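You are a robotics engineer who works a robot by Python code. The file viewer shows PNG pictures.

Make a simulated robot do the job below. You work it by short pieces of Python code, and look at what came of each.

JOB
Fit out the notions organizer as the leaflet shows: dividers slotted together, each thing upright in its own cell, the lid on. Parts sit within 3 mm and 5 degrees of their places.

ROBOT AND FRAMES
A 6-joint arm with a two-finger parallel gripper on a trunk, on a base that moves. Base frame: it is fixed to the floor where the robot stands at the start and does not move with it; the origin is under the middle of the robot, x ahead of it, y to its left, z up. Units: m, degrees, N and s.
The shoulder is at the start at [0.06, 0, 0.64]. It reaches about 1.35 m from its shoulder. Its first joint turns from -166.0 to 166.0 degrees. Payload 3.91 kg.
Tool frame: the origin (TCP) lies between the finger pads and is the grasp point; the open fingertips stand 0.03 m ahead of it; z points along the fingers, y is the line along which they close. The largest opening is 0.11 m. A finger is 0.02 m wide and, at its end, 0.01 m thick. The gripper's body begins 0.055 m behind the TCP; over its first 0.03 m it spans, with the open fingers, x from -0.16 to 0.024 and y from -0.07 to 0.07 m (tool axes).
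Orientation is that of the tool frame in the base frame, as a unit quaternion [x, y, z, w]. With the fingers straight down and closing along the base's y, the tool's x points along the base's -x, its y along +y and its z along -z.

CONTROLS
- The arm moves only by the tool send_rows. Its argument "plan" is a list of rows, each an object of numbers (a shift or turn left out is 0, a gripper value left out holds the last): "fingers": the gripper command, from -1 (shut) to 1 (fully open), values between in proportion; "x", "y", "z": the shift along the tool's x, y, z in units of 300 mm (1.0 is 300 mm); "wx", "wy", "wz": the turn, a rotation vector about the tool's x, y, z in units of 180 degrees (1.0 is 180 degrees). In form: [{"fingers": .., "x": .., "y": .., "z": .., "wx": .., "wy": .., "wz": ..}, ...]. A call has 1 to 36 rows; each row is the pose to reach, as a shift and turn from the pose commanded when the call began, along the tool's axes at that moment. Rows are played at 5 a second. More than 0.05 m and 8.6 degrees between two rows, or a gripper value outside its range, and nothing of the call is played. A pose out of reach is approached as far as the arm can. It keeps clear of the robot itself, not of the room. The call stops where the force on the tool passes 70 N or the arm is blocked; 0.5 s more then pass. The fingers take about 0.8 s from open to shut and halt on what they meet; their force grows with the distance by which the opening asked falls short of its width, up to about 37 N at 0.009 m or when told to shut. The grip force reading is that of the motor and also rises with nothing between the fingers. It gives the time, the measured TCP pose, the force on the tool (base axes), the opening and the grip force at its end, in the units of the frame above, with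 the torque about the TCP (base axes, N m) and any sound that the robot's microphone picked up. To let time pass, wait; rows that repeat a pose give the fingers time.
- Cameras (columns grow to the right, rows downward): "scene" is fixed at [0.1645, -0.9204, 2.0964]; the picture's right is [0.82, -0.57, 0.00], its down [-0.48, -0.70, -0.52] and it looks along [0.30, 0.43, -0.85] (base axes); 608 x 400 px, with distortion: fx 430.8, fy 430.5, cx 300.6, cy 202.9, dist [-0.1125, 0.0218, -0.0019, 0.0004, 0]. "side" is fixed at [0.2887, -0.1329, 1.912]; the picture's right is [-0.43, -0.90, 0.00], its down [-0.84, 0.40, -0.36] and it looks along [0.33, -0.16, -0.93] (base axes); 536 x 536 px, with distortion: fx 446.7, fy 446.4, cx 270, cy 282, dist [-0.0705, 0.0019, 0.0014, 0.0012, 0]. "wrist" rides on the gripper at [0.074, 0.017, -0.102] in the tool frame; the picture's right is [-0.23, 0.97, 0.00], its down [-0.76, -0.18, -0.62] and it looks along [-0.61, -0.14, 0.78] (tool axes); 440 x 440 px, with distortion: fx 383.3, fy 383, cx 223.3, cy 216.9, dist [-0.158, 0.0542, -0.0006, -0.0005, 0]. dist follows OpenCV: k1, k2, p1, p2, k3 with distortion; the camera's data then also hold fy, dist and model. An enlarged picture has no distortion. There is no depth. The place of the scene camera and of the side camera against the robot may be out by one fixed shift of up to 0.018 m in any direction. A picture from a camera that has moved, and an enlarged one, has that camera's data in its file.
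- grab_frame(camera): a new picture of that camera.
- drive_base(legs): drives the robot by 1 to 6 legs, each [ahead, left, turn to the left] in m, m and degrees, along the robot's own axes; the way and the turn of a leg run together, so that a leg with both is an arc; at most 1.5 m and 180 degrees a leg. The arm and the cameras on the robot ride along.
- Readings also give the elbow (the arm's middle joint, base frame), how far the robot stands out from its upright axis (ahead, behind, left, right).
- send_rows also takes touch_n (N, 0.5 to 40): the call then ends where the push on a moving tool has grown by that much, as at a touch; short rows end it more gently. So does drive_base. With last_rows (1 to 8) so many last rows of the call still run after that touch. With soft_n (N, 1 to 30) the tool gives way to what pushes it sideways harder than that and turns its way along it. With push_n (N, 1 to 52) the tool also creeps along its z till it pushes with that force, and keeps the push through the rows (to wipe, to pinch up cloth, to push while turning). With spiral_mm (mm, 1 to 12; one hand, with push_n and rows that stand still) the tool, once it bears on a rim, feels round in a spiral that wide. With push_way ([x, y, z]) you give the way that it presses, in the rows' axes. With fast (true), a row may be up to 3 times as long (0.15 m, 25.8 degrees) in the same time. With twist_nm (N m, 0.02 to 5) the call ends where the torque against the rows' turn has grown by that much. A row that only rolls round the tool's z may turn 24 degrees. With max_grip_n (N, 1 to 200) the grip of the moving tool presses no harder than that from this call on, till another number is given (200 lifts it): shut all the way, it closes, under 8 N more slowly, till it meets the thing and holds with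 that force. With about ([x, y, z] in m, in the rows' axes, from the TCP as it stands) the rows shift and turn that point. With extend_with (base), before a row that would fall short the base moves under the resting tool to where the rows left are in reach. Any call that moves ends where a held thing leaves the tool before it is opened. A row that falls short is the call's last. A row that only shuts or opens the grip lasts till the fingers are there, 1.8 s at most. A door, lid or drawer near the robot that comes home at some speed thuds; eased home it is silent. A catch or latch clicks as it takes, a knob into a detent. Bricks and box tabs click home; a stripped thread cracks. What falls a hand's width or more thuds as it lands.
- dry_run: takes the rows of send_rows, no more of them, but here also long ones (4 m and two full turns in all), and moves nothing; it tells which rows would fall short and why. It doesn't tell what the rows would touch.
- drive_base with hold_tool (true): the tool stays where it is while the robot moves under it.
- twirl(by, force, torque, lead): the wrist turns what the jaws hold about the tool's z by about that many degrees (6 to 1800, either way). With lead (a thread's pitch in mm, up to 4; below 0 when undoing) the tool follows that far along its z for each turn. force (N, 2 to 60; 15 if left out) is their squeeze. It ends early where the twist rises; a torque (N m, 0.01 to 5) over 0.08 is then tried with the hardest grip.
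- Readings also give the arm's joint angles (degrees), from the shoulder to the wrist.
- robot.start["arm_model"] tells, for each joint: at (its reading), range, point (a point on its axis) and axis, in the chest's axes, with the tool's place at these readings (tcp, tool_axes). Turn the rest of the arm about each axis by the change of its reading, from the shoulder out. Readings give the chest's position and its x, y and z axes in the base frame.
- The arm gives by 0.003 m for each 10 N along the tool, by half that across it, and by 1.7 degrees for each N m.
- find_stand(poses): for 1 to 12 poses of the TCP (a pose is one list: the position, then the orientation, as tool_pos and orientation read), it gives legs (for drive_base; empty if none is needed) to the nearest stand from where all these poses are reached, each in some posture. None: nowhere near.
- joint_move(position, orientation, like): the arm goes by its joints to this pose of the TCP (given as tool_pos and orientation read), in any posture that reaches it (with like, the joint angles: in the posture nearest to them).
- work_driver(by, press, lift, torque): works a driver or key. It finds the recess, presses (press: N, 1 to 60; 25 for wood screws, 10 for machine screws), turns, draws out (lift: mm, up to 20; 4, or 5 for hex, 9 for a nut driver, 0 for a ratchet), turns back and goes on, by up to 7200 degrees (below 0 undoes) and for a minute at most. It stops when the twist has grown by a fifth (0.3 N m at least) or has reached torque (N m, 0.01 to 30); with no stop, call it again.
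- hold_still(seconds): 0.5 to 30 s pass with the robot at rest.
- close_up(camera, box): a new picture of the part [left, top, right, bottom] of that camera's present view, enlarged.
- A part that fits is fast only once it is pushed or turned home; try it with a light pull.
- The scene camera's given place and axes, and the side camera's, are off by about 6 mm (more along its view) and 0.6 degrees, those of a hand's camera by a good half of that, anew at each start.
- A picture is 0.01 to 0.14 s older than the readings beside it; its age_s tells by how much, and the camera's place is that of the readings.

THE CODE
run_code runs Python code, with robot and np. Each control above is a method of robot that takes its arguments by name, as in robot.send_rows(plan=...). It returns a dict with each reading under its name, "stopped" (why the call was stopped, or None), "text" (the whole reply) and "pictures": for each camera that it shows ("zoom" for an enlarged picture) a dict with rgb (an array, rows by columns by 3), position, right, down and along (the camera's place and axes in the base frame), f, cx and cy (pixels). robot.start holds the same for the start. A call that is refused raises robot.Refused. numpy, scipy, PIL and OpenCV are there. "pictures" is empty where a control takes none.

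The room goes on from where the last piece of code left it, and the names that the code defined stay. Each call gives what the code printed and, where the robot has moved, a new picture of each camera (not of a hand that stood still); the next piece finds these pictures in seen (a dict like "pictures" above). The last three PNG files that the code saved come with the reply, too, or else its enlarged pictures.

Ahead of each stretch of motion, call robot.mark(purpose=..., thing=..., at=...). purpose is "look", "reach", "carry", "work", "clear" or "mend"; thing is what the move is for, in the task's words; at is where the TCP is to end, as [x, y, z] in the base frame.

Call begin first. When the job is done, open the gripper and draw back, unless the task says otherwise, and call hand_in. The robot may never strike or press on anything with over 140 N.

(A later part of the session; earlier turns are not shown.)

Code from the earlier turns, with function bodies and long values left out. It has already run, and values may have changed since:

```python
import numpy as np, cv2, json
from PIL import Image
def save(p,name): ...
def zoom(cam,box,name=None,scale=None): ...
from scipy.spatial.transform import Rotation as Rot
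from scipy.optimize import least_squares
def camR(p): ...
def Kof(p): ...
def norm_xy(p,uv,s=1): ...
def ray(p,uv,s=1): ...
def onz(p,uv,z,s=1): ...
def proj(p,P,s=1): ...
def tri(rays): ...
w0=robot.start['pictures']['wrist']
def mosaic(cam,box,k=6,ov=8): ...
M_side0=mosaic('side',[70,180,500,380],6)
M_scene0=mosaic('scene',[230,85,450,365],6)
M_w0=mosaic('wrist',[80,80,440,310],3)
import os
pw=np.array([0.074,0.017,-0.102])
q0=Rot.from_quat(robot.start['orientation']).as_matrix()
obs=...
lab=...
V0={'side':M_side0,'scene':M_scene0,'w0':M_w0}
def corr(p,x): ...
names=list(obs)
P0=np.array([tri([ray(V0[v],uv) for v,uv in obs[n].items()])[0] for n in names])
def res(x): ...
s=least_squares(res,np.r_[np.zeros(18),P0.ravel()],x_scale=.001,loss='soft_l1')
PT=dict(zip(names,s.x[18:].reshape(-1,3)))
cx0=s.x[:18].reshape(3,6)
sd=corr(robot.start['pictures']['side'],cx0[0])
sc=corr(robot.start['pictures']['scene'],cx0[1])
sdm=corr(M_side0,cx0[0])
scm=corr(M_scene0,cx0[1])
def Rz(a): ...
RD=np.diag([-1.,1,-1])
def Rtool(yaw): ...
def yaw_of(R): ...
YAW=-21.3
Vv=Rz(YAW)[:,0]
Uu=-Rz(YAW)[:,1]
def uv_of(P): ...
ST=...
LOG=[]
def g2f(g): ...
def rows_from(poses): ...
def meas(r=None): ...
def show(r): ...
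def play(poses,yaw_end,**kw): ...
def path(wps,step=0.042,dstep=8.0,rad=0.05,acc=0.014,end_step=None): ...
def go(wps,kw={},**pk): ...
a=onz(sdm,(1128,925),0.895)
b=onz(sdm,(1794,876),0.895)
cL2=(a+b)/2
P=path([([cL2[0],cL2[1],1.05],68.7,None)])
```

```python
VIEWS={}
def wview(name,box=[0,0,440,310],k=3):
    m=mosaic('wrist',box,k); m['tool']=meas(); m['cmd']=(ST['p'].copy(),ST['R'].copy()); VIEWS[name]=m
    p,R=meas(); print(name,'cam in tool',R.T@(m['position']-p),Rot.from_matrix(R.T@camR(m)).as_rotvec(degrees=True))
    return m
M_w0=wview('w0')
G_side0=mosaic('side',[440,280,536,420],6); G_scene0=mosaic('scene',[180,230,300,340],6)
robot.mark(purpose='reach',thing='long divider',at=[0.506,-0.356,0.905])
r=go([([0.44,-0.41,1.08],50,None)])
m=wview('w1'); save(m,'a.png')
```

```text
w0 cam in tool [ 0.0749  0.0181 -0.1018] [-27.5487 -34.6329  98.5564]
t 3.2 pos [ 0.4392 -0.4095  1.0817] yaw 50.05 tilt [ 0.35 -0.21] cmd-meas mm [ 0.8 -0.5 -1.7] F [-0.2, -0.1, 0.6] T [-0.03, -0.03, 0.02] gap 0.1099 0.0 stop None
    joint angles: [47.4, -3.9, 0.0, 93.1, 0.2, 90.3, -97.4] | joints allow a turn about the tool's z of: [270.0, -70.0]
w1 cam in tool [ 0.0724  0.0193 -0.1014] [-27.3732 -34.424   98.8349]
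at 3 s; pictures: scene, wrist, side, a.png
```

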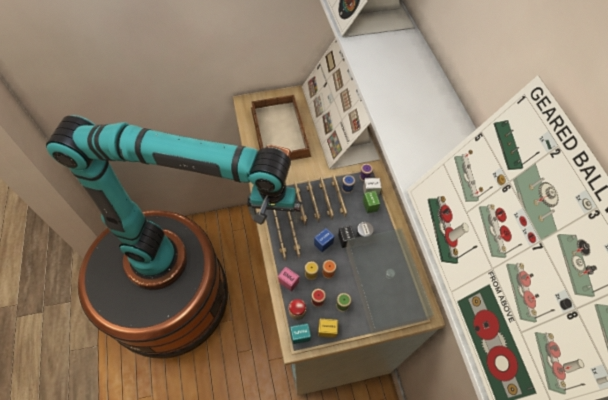

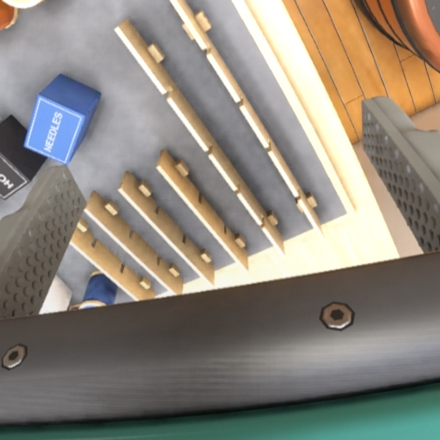

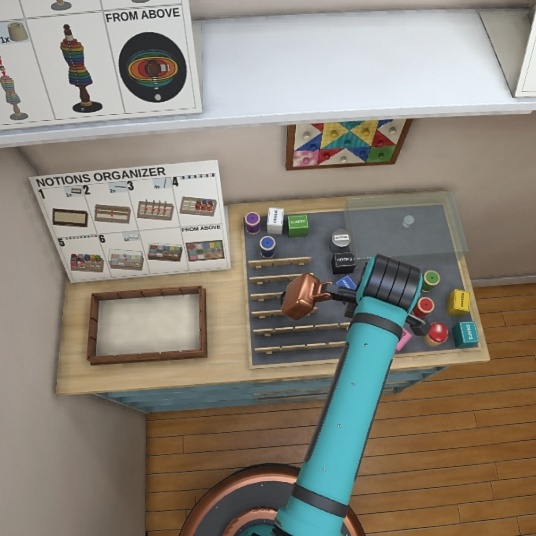

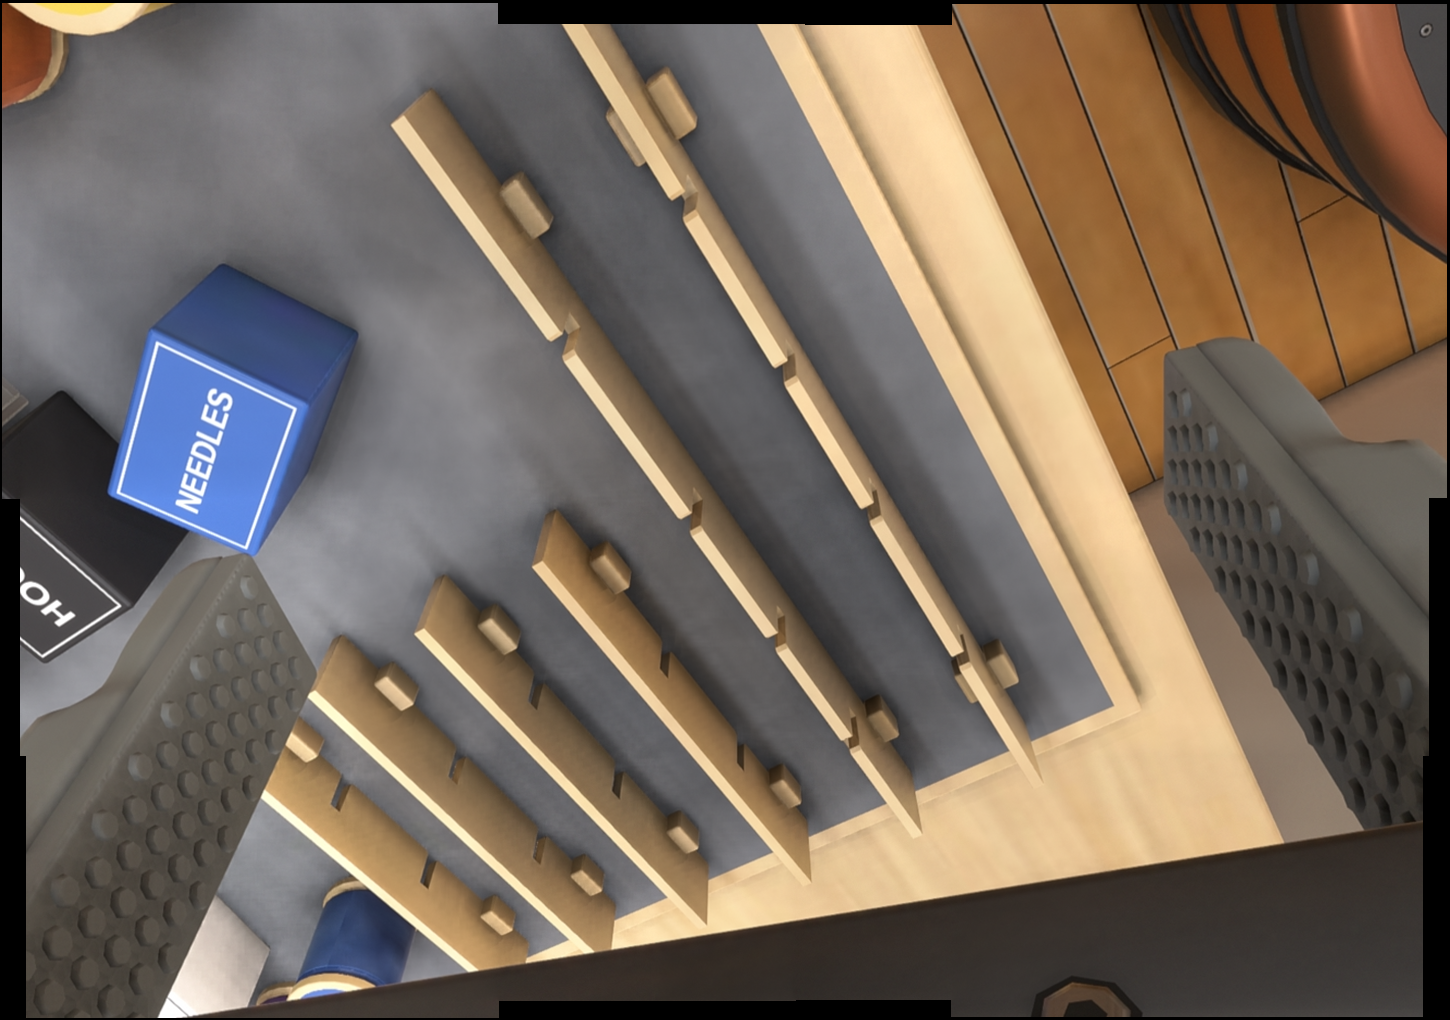

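```python
for i in range(2):
    g=robot.grab_frame(camera='wrist'); p=g['pictures']['wrist']; print(g.keys(),p['position'],p['right'],p['down'],p['along'])
print(g['text'])
print(ST['last']['text'])
print(ST['last']['pictures']['wrist']['position'],ST['last']['pictures']['wrist']['right'])
for n in ('w0','w1'):
    m=VIEWS[n]; p,R=m['cmd']; print(n,R.T@(m['position']-p),Rot.from_matrix(R.T@camR(m)).as_rotvec(degrees=True))
Rn=camR(dict(right=[-0.23,0.97,0],down=[-0.76,-0.18,-0.62],along=[-0.61,-0.14,0.78])); print(Rot.from_matrix(Rn).as_rotvec(degrees=True))
print(repr(ST['last']['tool_pos']),repr(ST['last']['orientation']),repr(ST['last']['joint angles']))
```

```text
dict_keys(['stopped', 'text', 'taken', 'pictures']) [ 0.3773 -0.4522  1.1829] [-0.6001  0.7999 -0.0057] [0.623  0.4718 0.6239] [ 0.5018  0.3708 -0.7814]
dict_keys(['stopped', 'text', 'taken', 'pictures']) [ 0.3773 -0.4522  1.1829] [-0.6001  0.7999 -0.0057] [0.623  0.4718 0.6239] [ 0.5018  0.3708 -0.7814]
taken
time_s: 3.2
tool_pos: [0.4392, -0.4095, 1.0817]
orientation: [-0.423, 0.906, -0.003, 0.002]
contact_force: [-0.2, -0.1, 0.6]
ft_torque: [-0.03, -0.03, 0.02]
finger_gap: 0.1099
grasp_force: 0.0
joint angles: [47.4, -3.9, 0.0, 93.1, 0.2, 90.3, -97.4]
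elbow: [0.0622, -0.005, 1.2349]
joints allow a turn about the tool's z of: [270.0, -70.0]
robot x, y, heading: [0.0021, -0.0015, -0.4]
stands out: [0.558, 0.305, 0.305, 0.476]
chest position: [0.062, -0.0006, 0.6399]
chest axes: [[1.0, 0.0, -0.0021], [0.0, 1.0, 0.0012], [0.0021, -0.0012, 1.0]]
Traceback (most recent call last):
  File "code14", line 6, in <module>
    print(ST['last']['pictures']['wrist']['position'],ST['last']['pictures']['wrist']['right'])
          ~~~~~~~~~~~~~~~~~~~~~~^^^^^^^^^
KeyError: 'wrist'
at 3 s; pictures: none, as the robot has not moved
```

```python
for n in ('w0','w1'):
    m=VIEWS[n]; p,R=m['cmd']; print(n,R.T@(m['position']-p),Rot.from_matrix(R.T@camR(m)).as_rotvec(degrees=True))
Rn=camR(dict(right=[-0.23,0.97,0],down=[-0.76,-0.18,-0.62],along=[-0.61,-0.14,0.78])); print(Rot.from_matrix(Rn).as_rotvec(degrees=True))
AM=robot.start['arm_model']
def fk(r):
    T=np.eye(4)
    for q,a,pt,ax in zip(r['joint angles'],AM['at'],AM['point'],AM['axis']):
        ax=np.array(ax,float)
        if np.linalg.norm(ax)<.5: continue
        R=Rot.from_rotvec(ax/np.linalg.norm(ax)*np.radians(q-a)).as_matrix(); A=np.eye(4);A[:3,:3]=R;A[:3,3]=pt-R@pt; T=T@A
    C=np.array(r['chest axes']).T
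    return np.array(r['chest position'])+C@(T[:3,:3]@AM['tcp']+T[:3,3]),C@T[:3,:3]@np.array(AM['tool_axes']).T
for n,r in (('w0',robot.start),('w1',ST['last'])):
    p,R=fk(r); m=VIEWS[n]; print(p,yaw_of(R),np.degrees(R[:2,2]),R.T@(m['position']-p),Rot.from_matrix(R.T@camR(m)).as_rotvec(degrees=True))
    R=camR(m)@Rn.T; print(' from cam',m['position']-R@pw,yaw_of(R),np.degrees(R[:2,2]))
```

```text
w0 [ 0.0749  0.0181 -0.1018] [-27.5487 -34.6329  98.5564]
w1 [ 0.0726  0.0209 -0.1029] [-27.1534 -34.7922  98.621 ]
[-27.4935 -34.5486  98.8882]
[ 0.2244 -0.5822  1.1094] -0.0008922773964119216 [ 0.0271 -0.1004] [ 0.0726  0.0157 -0.0999] [-27.4469 -34.3074  98.7825]
 from cam [ 0.2256 -0.5831  1.1071] 0.16867716799924956 [-0.1346 -0.0176]
[ 0.4368 -0.4062  1.0841] 50.00165176243628 [ 0.4531 -0.2879] [ 0.0733  0.0151 -0.099 ] [-27.4651 -34.2971  98.8321]
 from cam [ 0.4383 -0.4069  1.0809] 50.129830227161996 [ 0.2642 -0.3338]
at 3 s; pictures: none, as the robot has not moved
```

```python
src=r'''
from scipy.ndimage import map_coordinates, gaussian_filter1d
def rv(w):
    return cv2.Rodrigues(np.asarray(w,float))[0]
def addp(n,v,s,reset=False):
    if reset or n not in PAR: PAR[n]=float(v); PRI[n]=(float(v),s)
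def six(n): return np.array([PAR[n+str(i)] for i in range(6)])
def sixn(n): return [n+str(i) for i in range(6)]
def add6(n,sp,sr,v=np.zeros(6)):
    for i in range(6):
        addp(n+str(i),0,sp if i<3 else sr); PAR[n+str(i)]=float(v[i])
def addview(name,m):
    VIEWS[name]=m; m['R0']=camR(m); m['name']=name
    if m['cam']=='wrist' and name+'_0' not in PAR: add6(name+'_',WSP,WSR)
def cam(v):
    m=VIEWS[v]; c=m['cam']; x=six(c)
    if c=='wrist':
        y=six(v+'_'); R1=rv(y[3:])@m['R0']
        return m['position']+y[:3]+R1@x[:3],R1@rv(x[3:]),m['f']*(1+PAR[c+'f'])
    return m['position']+x[:3],rv(x[3:])@m['R0'],m['f']*(1+PAR[c+'f'])
def campars(v):
    c=VIEWS[v]['cam']; return sixn(c)+[c+'f']+(sixn(v+'_') if c=='wrist' else [])
def pj(v,P,C=None):
    o,R,f=C or cam(v); m=VIEWS[v]; Q=(np.asarray(P,float)-o)@R
    return Q[...,:2]/Q[...,2:]*f+[m['cx'],m['cy']]
def vray(v,uv):
    o,R,f=cam(v); m=VIEWS[v]; d=R@np.array([(uv[0]-m['cx'])/f,(uv[1]-m['cy'])/f,1]); return o,d/np.linalg.norm(d)
def vz(v,uv,z):
    o,d=vray(v,uv); return o+d*(z-o[2])/d[2]
def place(L,x,y,yaw):
    c,s=np.cos(yaw),np.sin(yaw); L=np.asarray(L,float)
    return np.stack([x+c*L[...,0]-s*L[...,1],y+s*L[...,0]+c*L[...,1],L[...,2]],-1)
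def rect(x0,x1,y0,y1,z):   # counter-clockwise: inside on the left
    p=[(x0,y0,z),(x1,y0,z),(x1,y1,z),(x0,y1,z)]; return [(p[i],p[(i+1)%4]) for i in range(4)]
def circ(r,z,n=24):
    a=np.arange(n)*2*np.pi/n; c=np.stack([r*np.cos(a),r*np.sin(a),np.full(n,z)],1); t=np.stack([-np.sin(a),np.cos(a),0*a],1)*r*np.pi/n
    return np.stack([c-t,c+t],1)
def measure(o,v,rad=4,thr=4,only=None,skip=(),mask=None,sig=1.0,keep=True,spacing=9):
    """kinds: +1 left side brighter, -1 left side darker, 0 any colour step, +2 bright line, -2 dark line"""
    ob=OBJ[o]; S=ob['fn'](); m=VIEWS[v]; C=cam(v); U=pj(v,S,C); im=m['rgb']; H,W=im.shape[:2]
    dep=((S-C[0])@C[1])[...,2].min(1)
    idx=[];pts=[];t=np.arange(-rad-5,rad+5.01,.5)
    for i,(a,b) in enumerate(U):
        if i in skip or (only is not None and i not in only) or dep[i]<.02: continue
        kd=ob['kinds'][i]; L=np.linalg.norm(b-a)
        if L<2 or L>6000: continue
        d=(b-a)/L; n=np.array([d[1],-d[0]])
        if ob.get('curve') and i in ob['curve']: ss=np.array([.5]); hw=min(2,L/3)
        else:
            mg=min(max(5,.08*L),12,L/2); k=int(np.clip((L-2*mg)/spacing,1,30)); ss=np.linspace(mg,L-mg,k+2)[1:-1]/L; hw=min(3,L/5)
        c=a+ss[:,None]*(b-a)
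        G=c[:,None,None]+t[None,:,None,None]*n+np.linspace(-hw,hw,5)[None,None,:,None]*d
        ok=(G[...,0].min((1,2))>1)&(G[...,0].max((1,2))<W-2)&(G[...,1].min((1,2))>1)&(G[...,1].max((1,2))<H-2)
        if not ok.any(): continue
        G=G[ok];c=c[ok]
        pr=cv2.remap(im,G[...,0].reshape(len(G),-1).astype(np.float32),G[...,1].reshape(len(G),-1).astype(np.float32),cv2.INTER_LINEAR).reshape(*G.shape[:3],3).astype(float)
        ok=pr.sum(-1).min((1,2))>3; pr=pr.mean(2)
        for mk in (m.get('mask'),mask):
            if mk is not None: ok&=~mk[G[...,1].astype(int),G[...,0].astype(int)].any((1,2))
        lum=pr@[.3,.5,.2]
        if abs(kd)==2: e=-np.sign(kd)*gaussian_filter1d(lum,2.4,axis=1,order=2,truncate=5,mode='nearest')*8
        elif kd==0: e=np.linalg.norm(gaussian_filter1d(pr,1.6,axis=1,order=1),axis=2)*2/1.7
        else: e=kd*gaussian_filter1d(lum,1.6,axis=1,order=1)*2
        for j in np.nonzero(ok)[0]:
            k=10+np.argmax(e[j,10:-10]); y0,y1,y2=e[j,k-1:k+2]
            if y1<thr or y0>y1 or y2>y1: continue
            idx.append(i); pts.append(c[j]+n*(t[k]+.25*(y0-y2)/(y0-2*y1+y2-1e-9)))
    idx=np.array(idx,int); pts=np.array(pts).reshape(-1,2)
    cnt=np.bincount(idx,minlength=len(U))[idx] if len(idx) else idx
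    B=dict(o=o,v=v,idx=idx,pts=pts,w=1/(sig*np.sqrt(np.maximum(cnt/3,1))),args=dict(thr=thr,only=only,skip=skip,mask=mask,sig=sig,spacing=spacing))
    if keep:
        if len(idx)>=3: BL[(o,v)]=B
        else: BL.pop((o,v),None)
    return B
def bres(B,S=None,C=None):
    S=OBJ[B['o']]['fn']() if S is None else S
    U=pj(B['v'],S[B['idx']],C); d=U[:,1]-U[:,0]; d/=np.linalg.norm(d,axis=1)[:,None]; q=B['pts']-U[:,0]
    return q[:,0]*d[:,1]-q[:,1]*d[:,0]
def solve(free=None,it=6,c=1.0,blocks=None,verbose=True):
    Bs=list(BL.values()) if blocks is None else [BL[b] for b in blocks if b in BL]
    used=set()
    for B in Bs: used|=set(OBJ[B['o']]['pars'])|set(campars(B['v']))
    names=sorted(used if free is None else [n for n in used if (free(n) if callable(free) else n in free)]); ix={n:i for i,n in enumerate(names)}
    Bs=[B for B in Bs if any(n in ix for n in OBJ[B['o']]['pars']+campars(B['v']))]
    for k in range(it):
        H=np.diag([1/PRI[n][1]**2 for n in names]); g=np.array([(PAR[n]-PRI[n][0])/PRI[n][1]**2 for n in names]); al=[]
        SC={};CC={}
        for B in Bs:
            o,v=B['o'],B['v']
            for key,D,f,ps in ((o,SC,OBJ[o]['fn'],OBJ[o]['pars']),(v,CC,lambda:cam(v),campars(v))):
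                if key not in D:
                    D[key]={None:f()}
                    for n in ps:
                        if n in ix: PAR[n]+=1e-6; D[key][n]=f(); PAR[n]-=1e-6
            r=bres(B,SC[o][None],CC[v][None]); al.append(r)
            ns=[n for n in set(SC[o])|set(CC[v]) if n]
            J=np.array([(bres(B,SC[o].get(n,SC[o][None]),CC[v].get(n,CC[v][None]))-r)/1e-6 for n in ns]).T
            w=(B['w']/.5)**2/(1+(r/c)**2); I=[ix[n] for n in ns]
            H[np.ix_(I,I)]+=J.T@(J*w[:,None]); g[I]+=J.T@(w*r)
        dx=-np.linalg.solve(H,g)
        for n,d in zip(names,dx): PAR[n]+=d
    SD.update(zip(names,np.sqrt(np.diag(np.linalg.inv(H)))))
    al=np.concatenate(al)
    if verbose: print('fit: n',len(al),'median |r| %.2f px, >1.5px %.1f%%'%(np.median(abs(al)),100*np.mean(abs(al)>1.5)))
def remeasure(rad=3,blocks=None):
    for k in list(BL) if blocks is None else blocks:
        if k in BL: measure(k[0],k[1],rad=rad,**BL[k]['args'])
def draw(v,name,objs=None,box=None,s=1,extra=None,around=None):
    m=VIEWS[v]; H,W=m['rgb'].shape[:2]
    if around is not None:
        U=pj(v,around).reshape(-1,2); box=[*(U.min(0)-30),*(U.max(0)+30)]
    l,t,r,b=[int(x) for x in (box or (0,0,W,H))]; l=max(l,0);t=max(t,0);r=min(r,W);b=min(b,H)
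    im=cv2.resize(m['rgb'][t:b,l:r],None,fx=s,fy=s,interpolation=cv2.INTER_CUBIC)
    T=lambda p:tuple(int(x) for x in np.clip(np.round(((np.asarray(p)-[l,t]+.5)*s-.5)*16),-1e7,1e7))
    for o in (objs if objs is not None else [k[0] for k in BL if k[1]==v]):
        for a,c in pj(v,OBJ[o]['fn']()): cv2.line(im,T(a),T(c),(0,255,255),1,cv2.LINE_AA,4)
        if (o,v) in BL:
            B=BL[(o,v)]
            for p,e in zip(B['pts'],bres(B)): cv2.circle(im,T(p),28,(0,160,0) if abs(e)<1.2 else (255,0,0),-1,cv2.LINE_AA,4)
    if extra is not None:
        for a,c in pj(v,np.array(extra,float)): cv2.line(im,T(a),T(c),(255,0,255),1,cv2.LINE_AA,4)
    if name: Image.fromarray(im).save(name)
    return im
def pr(ns,mm=True):
    print(', '.join('%s %.2f(%.2f)'%(n,*((np.degrees(PAR[n]),np.degrees(SD.get(n,0))) if n.endswith('yaw') else (PAR[n]*1e3,SD.get(n,0)*1e3))) for n in ns))
'''
PAR={};PRI={};OBJ={};BL={};SD={};WSP=.0003;WSR=.0005
exec(src)
add6('side',.012,.008,cx0[0]);add6('scene',.012,.008,cx0[1]);add6('wrist',.003,.005)
for c in('side','scene','wrist'): addp(c+'f',0,.0005)
addview('s0',M_side0);addview('c0',M_scene0);addview('w0',VIEWS['w0']);addview('w1',VIEWS['w1'])
# gripper mask for wrist views, in normalised coordinates
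def wmask(m,fingers=True):
    w1=VIEWS['w1']; mk=np.zeros(m['rgb'].shape[:2],np.uint8)
    polys=[[(-200,1075),(1700,775),(1700,1500),(-200,1500)]]
    if fingers: polys+=[[(-100,760),(20,715),(100,670),(190,555),(255,545),(325,675),(160,1030),(-100,1100)],[(1158,345),(1250,328),(1350,430),(1600,430),(1600,900),(1365,840),(1158,515)]]
    for p in polys: cv2.fillPoly(mk,[np.round((np.array(p)-[w1['cx'],w1['cy']])/w1['f']*m['f']+[m['cx'],m['cy']]).astype(np.int32)],1)
    m['mask']=mk>0
wmask(VIEWS['w0']);wmask(VIEWS['w1'])
def mk_label(n,x,y,yaw,z,kind):
    for k,v,s in(('x',x,.05),('y',y,.05),('yaw',yaw,.5),('z',z,.02),('w',.045,.003),('h',.0325,.003)): addp(n+'.'+k,v,s,True)
    OBJ[n]=dict(fn=lambda:place(rect(-PAR[n+'.w']/2,PAR[n+'.w']/2,-PAR[n+'.h']/2,PAR[n+'.h']/2,PAR[n+'.z']),PAR[n+'.x'],PAR[n+'.y'],PAR[n+'.yaw']),kinds=[kind]*4,pars=[n+'.'+k for k in('x','y','yaw','z','w','h')])
LK=dict(snaps=2,pins=-2,beeswax=-2,needles=2,hooks=2,elastic=2,chalk=-2)
for n in lab:
    c=np.array([PT[f'{n}{i}'] for i in range(4)]); d=c[1]-c[0]+c[2]-c[3]; mk_label(n,*c.mean(0)[:2],np.arctan2(d[1],d[0]),c[:,2].mean(),LK[n])
addp('spool.z',.9218,.02);addp('spool.r',.014,.003);addp('spool.rh',.0027,.001)
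def mk_spool(n,x,y,zn='spool.z'):
    addp(n+'.x',x,.05,True);addp(n+'.y',y,.05,True)
    OBJ[n]=dict(fn=lambda:place(np.concatenate([circ(PAR['spool.r'],PAR[zn],24),circ(PAR['spool.rh'],PAR[zn],8)]),PAR[n+'.x'],PAR[n+'.y'],0),kinds=[0]*32,curve=range(32),pars=[n+'.x',n+'.y',zn,'spool.r','spool.rh'])
SP=['purple','blue','orange','yellow','red','green']
for n in SP: mk_spool(n,*PT[n][:2])
d=PT['matFR']-PT['matFL']
for k,v,s in(('x',PT['matFL'][0],.05),('y',PT['matFL'][1],.05),('yaw',np.arctan2(d[1],d[0]),.1),('z',.8677,.02),('w',np.linalg.norm(d),.02),('h',.38,.05)): addp('mat.'+k,v,s)
OBJ['mat']=dict(fn=lambda:place(rect(0,PAR['mat.w'],0,PAR['mat.h'],PAR['mat.z']),PAR['mat.x'],PAR['mat.y'],PAR['mat.yaw']),kinds=[-1]*4,pars=['mat.'+k for k in('x','y','yaw','z','w','h')])
b=vz('s0',(1064,246),.8677); PAR['mat.h']=np.linalg.norm(b-PT['matFL']); print(PAR['mat.h'])
draw('w1','a.png',objs=list(OBJ)); draw('s0','b.png',objs=list(OBJ),box=(1000,100,2636,1238))
```

```text
0.3966558807570965
at 3 s; pictures: a.png, b.png
```

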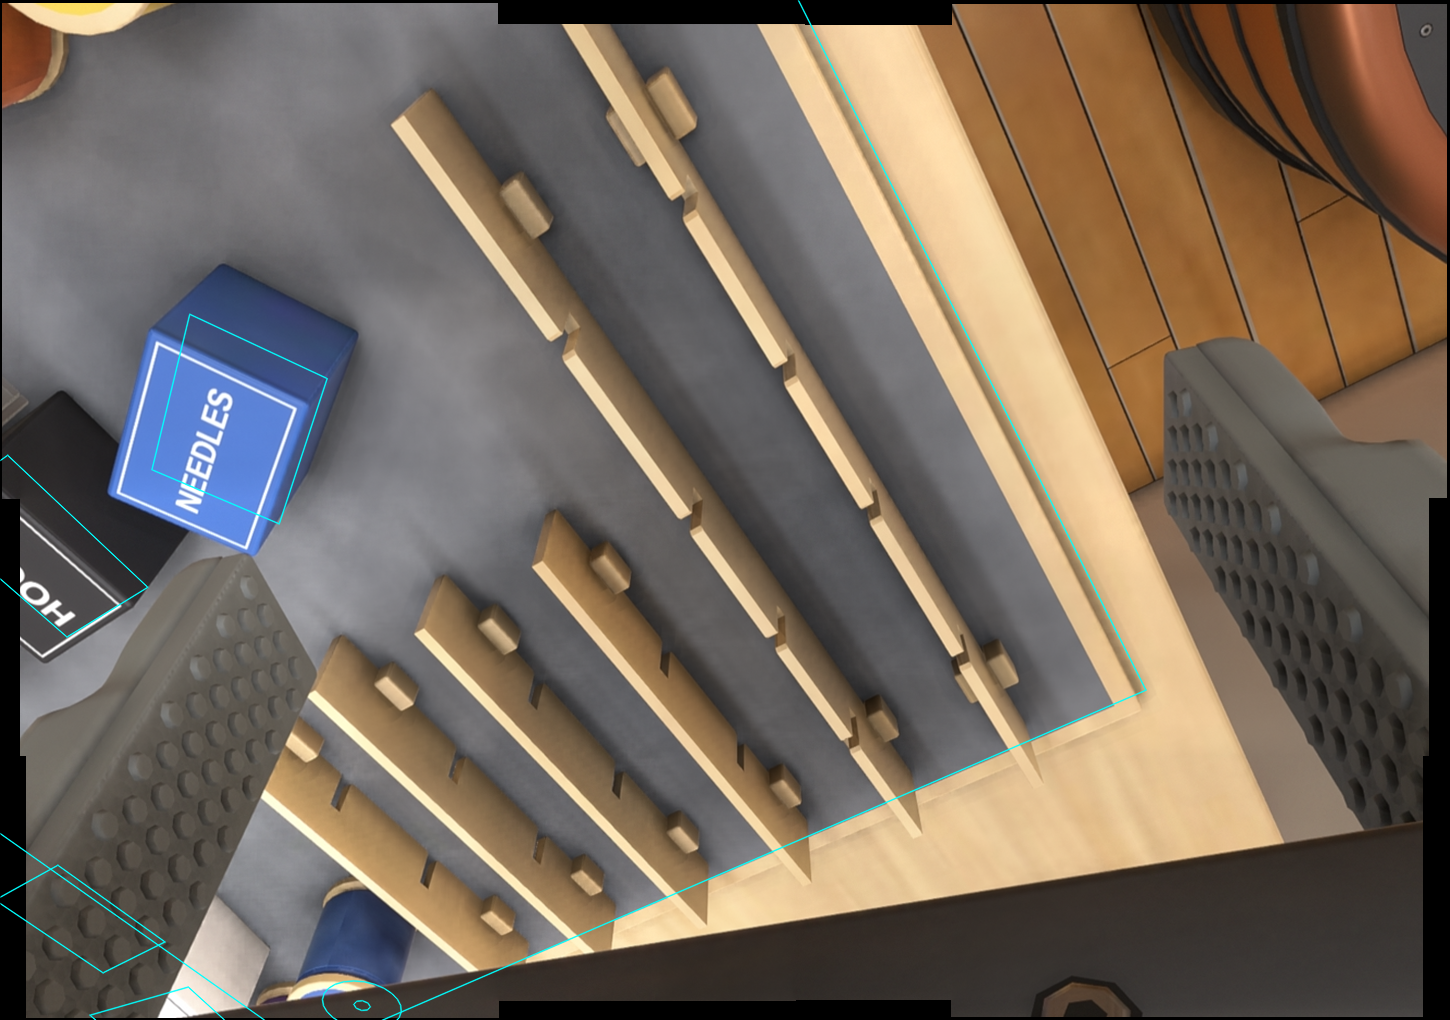

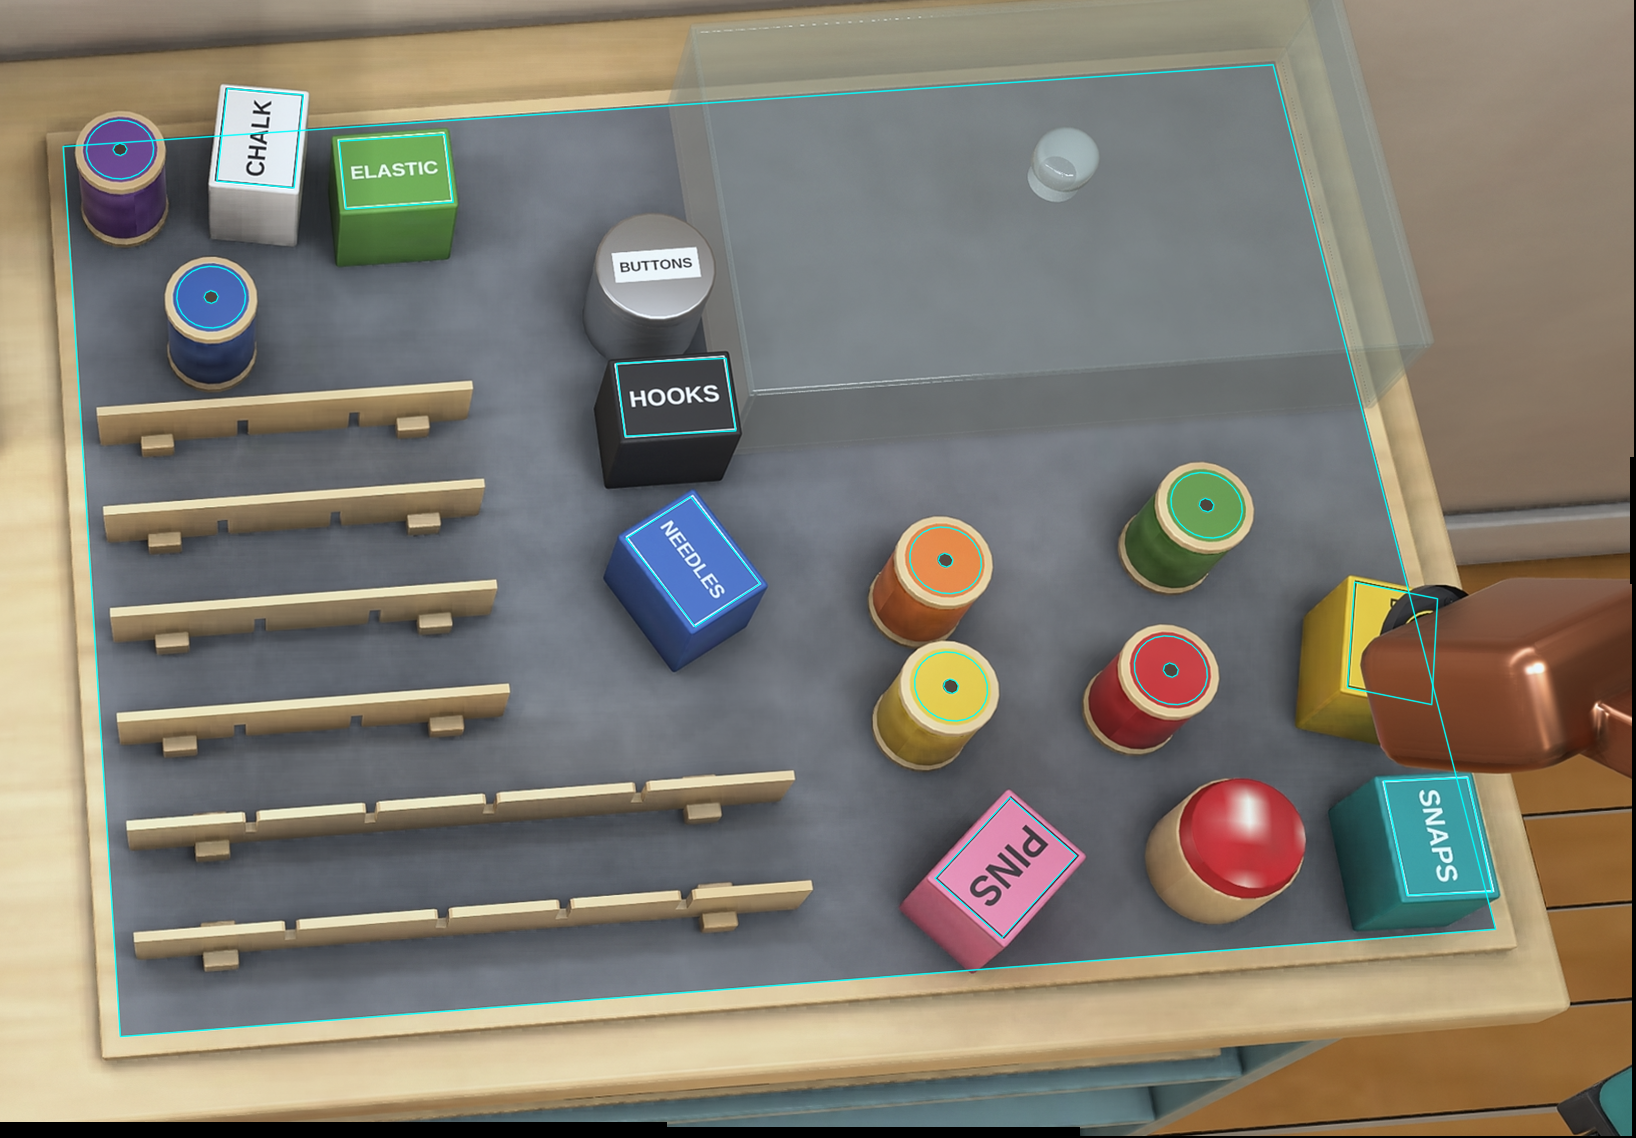

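```python
def corners(o,v,d,w=1.0,base=0):
    idx=[];pts=[]
    for i,p in d.items(): idx+=[base+i,base+(i-1)%4]; pts+=[p,p]
    BL[(o,v)]=dict(o=o,v=v,idx=np.array(idx),pts=np.array(pts,float),w=np.full(len(idx),w),args={})
for v in('s0','c0','w0'):
    for n in list(lab)+SP+['mat']:
        if v=='w0' and n not in('snaps','pins','beeswax','red','yellow','mat'): continue
        if v=='s0' and n=='beeswax': continue
        measure(n,v,rad=3,only=([0,1] if v=='w0' else None) if n=='mat' else None)
corners('needles','w1',{3:(118,491),2:(157,343),1:(296,408),0:(247,548)})
corners('hooks','w1',{3:(43,656),0:(120,606)})
corners('mat','w1',{0:(1114,706)})
solve(c=50,it=4);solve(c=3,it=4)
for n in('needles','hooks','mat'): measure(n,'w1',rad=5,only=[0,3] if n=='mat' else None)
remeasure(3);solve()
remeasure(2);solve()
for c in('side','scene','wrist','w0_','w1_'): print(c,six(c)*1e3,np.array([SD[n] for n in sixn(c)])*1e3)
pr(['sidef','scenef','wristf','spool.z','spool.r','mat.z','mat.yaw','mat.w','mat.h'])
for n in lab: pr(OBJ[n]['pars'])
for k,B in BL.items(): r=bres(B); print(k,len(r),'%.2f'%np.median(abs(r)),end='; ')
draw('w1','a.png'); draw('w0','b.png'); draw('c0','c.png',box=(150,450,1374,1700))
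```

```text
fit: n 864 median |r| 0.16 px, >1.5px 0.6%
fit: n 864 median |r| 0.15 px, >1.5px 0.6%
fit: n 1180 median |r| 0.08 px, >1.5px 1.1%
fit: n 1187 median |r| 0.08 px, >1.5px 0.1%
side [ 8.8909 -7.9513 11.9628  1.2619 -2.7324 -9.6605] [1.7237 1.6112 4.8296 1.187  1.132  3.4756]
scene [ 4.659  -9.2894 12.3737 -7.9996  7.9292  7.7184] [2.7384 3.9672 5.7007 1.18   1.2332 3.4498]
wrist [ 4.8275  1.7329  2.5569 -5.2505  1.2713  5.3276] [1.7134 1.8613 2.2054 1.2949 2.4423 2.758 ]
w0_ [ 0.0491 -0.031  -0.5101  0.0199  0.2488 -0.0198] [0.2984 0.2981 0.2585 0.4865 0.4782 0.4705]
w1_ [-0.0638  0.0404  0.5004  0.2437 -0.1914 -0.0118] [0.2983 0.2981 0.2588 0.4808 0.4838 0.471 ]
sidef 0.04(0.50), scenef 0.05(0.50), wristf 0.12(0.50), spool.z 919.27(3.15), spool.r 15.77(0.09), mat.z 865.38(3.34), mat.yaw -111.61(0.20), mat.w 552.08(3.15), mat.h 402.45(2.31)
snaps.x 335.50(1.85), snaps.y -678.38(2.43), snaps.yaw 157.07(0.29), snaps.z 914.94(3.17), snaps.w 45.43(0.28), snaps.h 33.09(0.21)
pins.x 398.21(1.77), pins.y -522.28(1.73), pins.yaw 109.06(0.36), pins.z 915.09(3.17), pins.w 45.44(0.30), pins.h 33.09(0.22)
beeswax.x 409.42(2.19), beeswax.y -708.63(2.66), beeswax.yaw 141.57(0.37), beeswax.z 910.58(3.19), beeswax.w 45.34(0.30), beeswax.h 33.52(0.23)
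needles.x 561.53(2.53), needles.y -476.41(1.89), needles.yaw -173.19(0.27), needles.z 914.88(3.16), needles.w 45.46(0.28), needles.h 33.08(0.21)
hooks.x 627.76(2.91), hooks.y -505.56(2.16), hooks.yaw -111.60(0.34), hooks.z 914.93(3.16), hooks.w 45.45(0.29), hooks.h 33.08(0.23)
elastic.x 772.81(3.67), elastic.y -450.46(2.42), elastic.yaw -111.66(0.41), elastic.z 914.92(3.17), elastic.w 45.55(0.30), elastic.h 33.09(0.24)
chalk.x 812.47(3.87), chalk.y -405.51(2.45), chalk.yaw -31.97(0.42), chalk.z 914.95(3.17), chalk.w 45.33(0.30), chalk.h 33.06(0.24)
('snaps', 's0') 34 0.07; ('pins', 's0') 36 0.03; ('needles', 's0') 34 0.07; ('hooks', 's0') 32 0.04; ('elastic', 's0') 30 0.05; ('chalk', 's0') 30 0.06; ('purple', 's0') 32 0.06; ('blue', 's0') 32 0.11; ('orange', 's0') 32 0.11; ('yellow', 's0') 32 0.05; ('red', 's0') 32 0.05; ('green', 's0') 32 0.10; ('mat', 's0') 106 0.08; ('snaps', 'c0') 30 0.10; ('pins', 'c0') 21 0.04; ('beeswax', 'c0') 30 0.27; ('needles', 'c0') 24 0.06; ('hooks', 'c0') 24 0.08; ('elastic', 'c0') 22 0.08; ('chalk', 'c0') 22 0.07; ('purple', 'c0') 32 0.08; ('blue', 'c0') 32 0.11; ('orange', 'c0') 32 0.08; ('yellow', 'c0') 32 0.07; ('red', 'c0') 32 0.10; ('green', 'c0') 32 0.06; ('mat', 'c0') 109 0.13; ('snaps', 'w0') 41 0.03; ('beeswax', 'w0') 27 0.24; ('yellow', 'w0') 25 0.13; ('red', 'w0') 32 0.15; ('needles', 'w1') 54 0.02; ('hooks', 'w1') 20 0.04; ('mat', 'w1') 20 0.12;
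at 3 s; pictures: a.png, b.png, c.png
```

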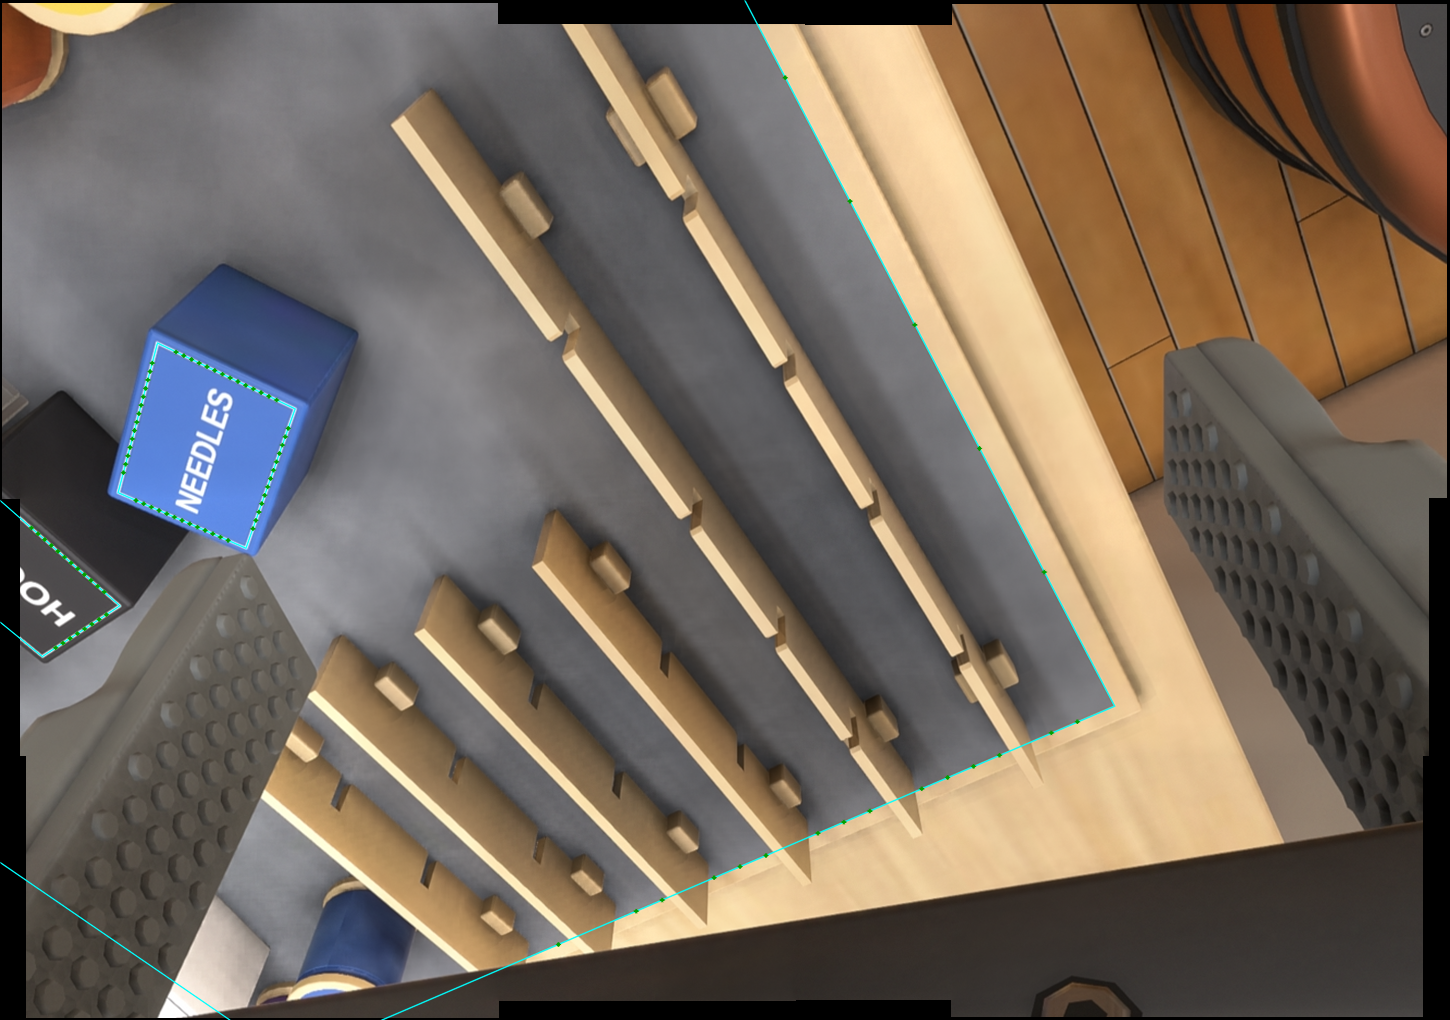

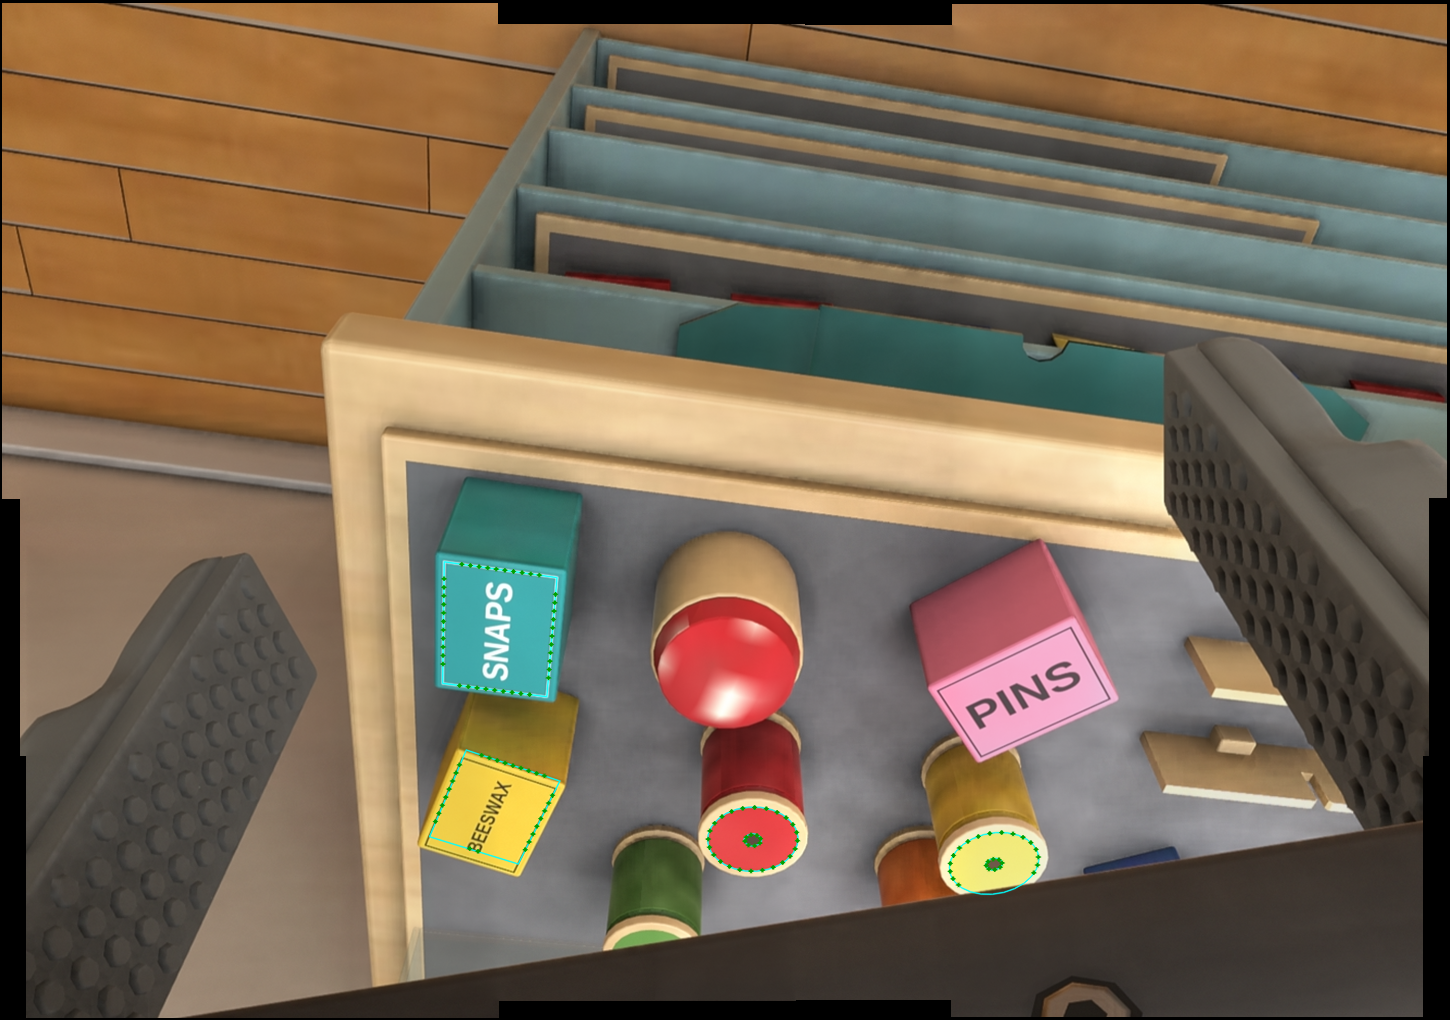

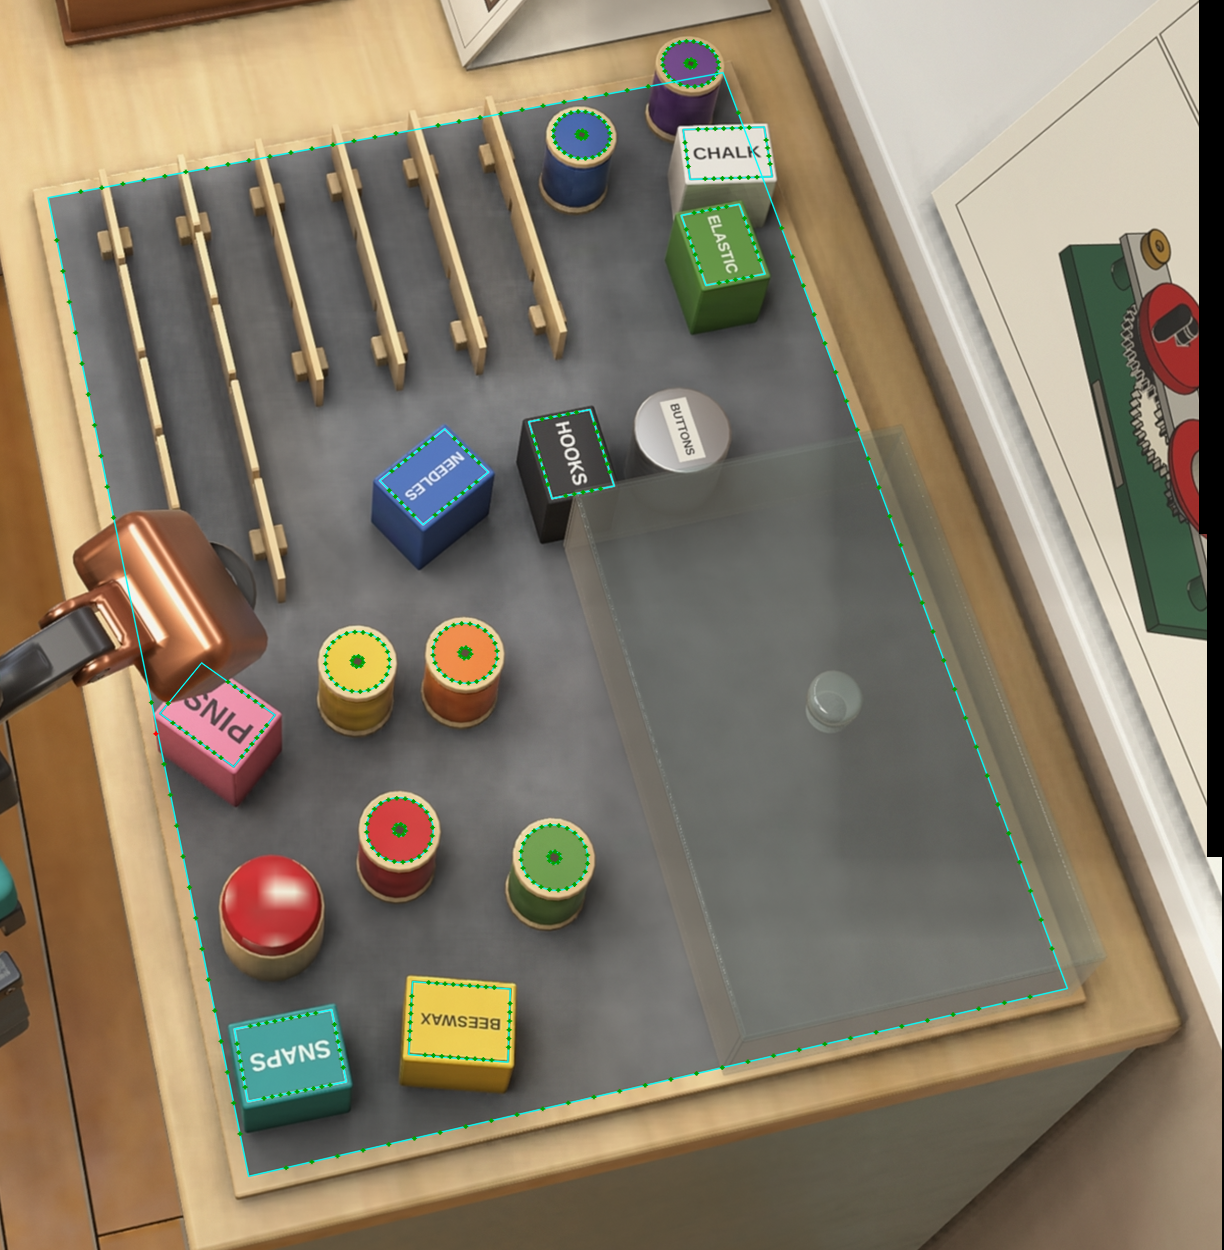

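```python
addp('box.z',.9149,.02);addp('lab.w',.0454,.003);addp('lab.h',.0331,.003)
def mk_label(n,x,y,yaw,kind,zn='box.z'):
    for k,v,s in(('x',x,.05),('y',y,.05),('yaw',yaw,.5)): addp(n+'.'+k,v,s,True)
    OBJ[n]=dict(fn=lambda:place(rect(-PAR['lab.w']/2,PAR['lab.w']/2,-PAR['lab.h']/2,PAR['lab.h']/2,PAR[zn]),PAR[n+'.x'],PAR[n+'.y'],PAR[n+'.yaw']),kinds=[kind]*4,pars=[n+'.x',n+'.y',n+'.yaw',zn,'lab.w','lab.h'])
for n in lab: mk_label(n,PAR[n+'.x'],PAR[n+'.y'],PAR[n+'.yaw'],LK[n])
BL.pop(('beeswax','w0')); solve()
for n in('beeswax','pins'): measure(n,'w0',rad=5)
measure('mat','w0',rad=5,only=[0,1],spacing=5); solve(); remeasure(2); solve()
# dividers: local x runs from the wide-cell end (-) to the narrow-cell end (+)
T=lambda uv,z=.893:vz('s0',uv,z)
ends={'L1':((1134,1037),(1812,985)),'L2':((1794,876),(1128,925)),'S1':((1509,788),(1117,817)),'S2':((1110,712),(1496,684)),'S3':((1485,583),(1104,610)),'S4':((1097,511),(1472,484))}
print(tri([vray('s0',(1794,875)),vray('w1',(396,121))]),tri([vray('s0',(1509,788)),vray('w1',(537,565))]))
ZT=tri([vray('s0',(1794,875)),vray('w1',(396,121))])[0][2]
addp('div.z',ZT,.01);addp('div.t',.004,.001);addp('div.sw',.005,.001);addp('div.LL',.266,.01);addp('div.LS',.159,.01);addp('div.H',.026,.005)
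a,b=T(ends['L1'][0],ZT),T(ends['L1'][1],ZT); d=(b-a)/np.linalg.norm(b-a); print(np.linalg.norm(b-a))
for i,uv in enumerate([(1291,1025),(1443,1013),(1564,1004),(1686,995)]): addp('div.s%d'%i,(T(uv,ZT)-(a+b)/2)@d,.003); print(PAR['div.s%d'%i])
def long_local(z):
    P=PAR; xs=[-P['div.LL']/2]
    for i in range(4): xs+=[P['div.s%d'%i]-P['div.sw']/2,P['div.s%d'%i]+P['div.sw']/2]
    xs+=[P['div.LL']/2]; return np.array(sum([rect(xs[2*i],xs[2*i+1],-P['div.t']/2,P['div.t']/2,z) for i in range(5)],[]))
def short_local(z): return np.array(rect(-PAR['div.LS']/2,PAR['div.LS']/2,-PAR['div.t']/2,PAR['div.t']/2,z))
LP=['div.t','div.sw','div.LL']+['div.s%d'%i for i in range(4)]; SPP=['div.t','div.LS']
def mk_div(n,x,y,yaw,zn='div.z'):
    for k,v,s in(('x',x,.05),('y',y,.05),('yaw',yaw,.5)): addp(n+'.'+k,v,s,True)
    lg=n[0]=='L'
    OBJ[n]=dict(fn=lambda:place((long_local if lg else short_local)(PAR[zn]),PAR[n+'.x'],PAR[n+'.y'],PAR[n+'.yaw']),kinds=[1]*(20 if lg else 4),pars=[n+'.x',n+'.y',n+'.yaw',zn]+(LP if lg else SPP))
for n,(ua,ub) in ends.items():
    a,b=T(ua,ZT),T(ub,ZT); mk_div(n,*((a+b)/2)[:2],np.arctan2(*(b-a)[1::-1])); print(n,np.linalg.norm(b-a))
for v in('s0','c0','w1'):
    for n in ends: measure(n,v,rad=3)
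solve(free=lambda n:n[0] in'LS' or n.startswith('div'));remeasure(2);solve()
pr(['div.z','div.t','div.sw','div.LL','div.LS']+['div.s%d'%i for i in range(4)])
for n in ends: pr(OBJ[n]['pars'][:3])
draw('w1','a.png',box=(250,0,1150,1000),s=1.3); draw('s0','b.png',box=(1080,460,1850,1100),s=1.7); draw('c0','c.png',box=(220,520,760,1080),s=2)
```

```text
fit: n 1160 median |r| 0.08 px, >1.5px 0.1%
fit: n 1271 median |r| 0.07 px, >1.5px 0.1%
fit: n 1272 median |r| 0.07 px, >1.5px 0.1%
(array([ 0.4693, -0.4731,  0.8969]), array([0.0002, 0.0002])) (array([ 0.551 , -0.3886,  0.8966]), array([0.0001, 0.0001]))
0.2658943236105954
-0.0716856638534665
-0.012183180748859598
0.035285637637827424
0.08325114969698502
L1 0.2658943236105954
L2 0.2651651832011032
S1 0.1580827804499292
S2 0.15800210675958898
S3 0.158263551107886
S4 0.15809136514971836
fit: n 1380 median |r| 0.10 px, >1.5px 0.3%
fit: n 2661 median |r| 0.08 px, >1.5px 0.1%
div.z 894.78(3.27), div.t 3.98(0.03), div.sw 4.48(0.06), div.LL 266.69(1.49), div.LS 158.73(0.89), div.s0 -71.97(0.41), div.s1 -12.14(0.12), div.s2 35.75(0.22), div.s3 83.60(0.48)
L1.x 476.92(1.93), L1.y -333.33(1.29), L1.yaw -111.60(0.20)
L2.x 518.88(2.15), L2.y -349.60(1.44), L2.yaw 68.41(0.20)
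S1.x 580.98(2.48), S1.y -314.93(1.59), S1.yaw 68.43(0.21)
S2.x 622.73(2.71), S2.y -331.58(1.74), S2.yaw -111.57(0.21)
S3.x 664.53(2.94), S3.y -348.11(1.89), S3.yaw 68.44(0.21)
S4.x 706.38(3.17), S4.y -364.65(2.04), S4.yaw -111.62(0.22)
at 3 s; pictures: a.png, b.png, c.png
```

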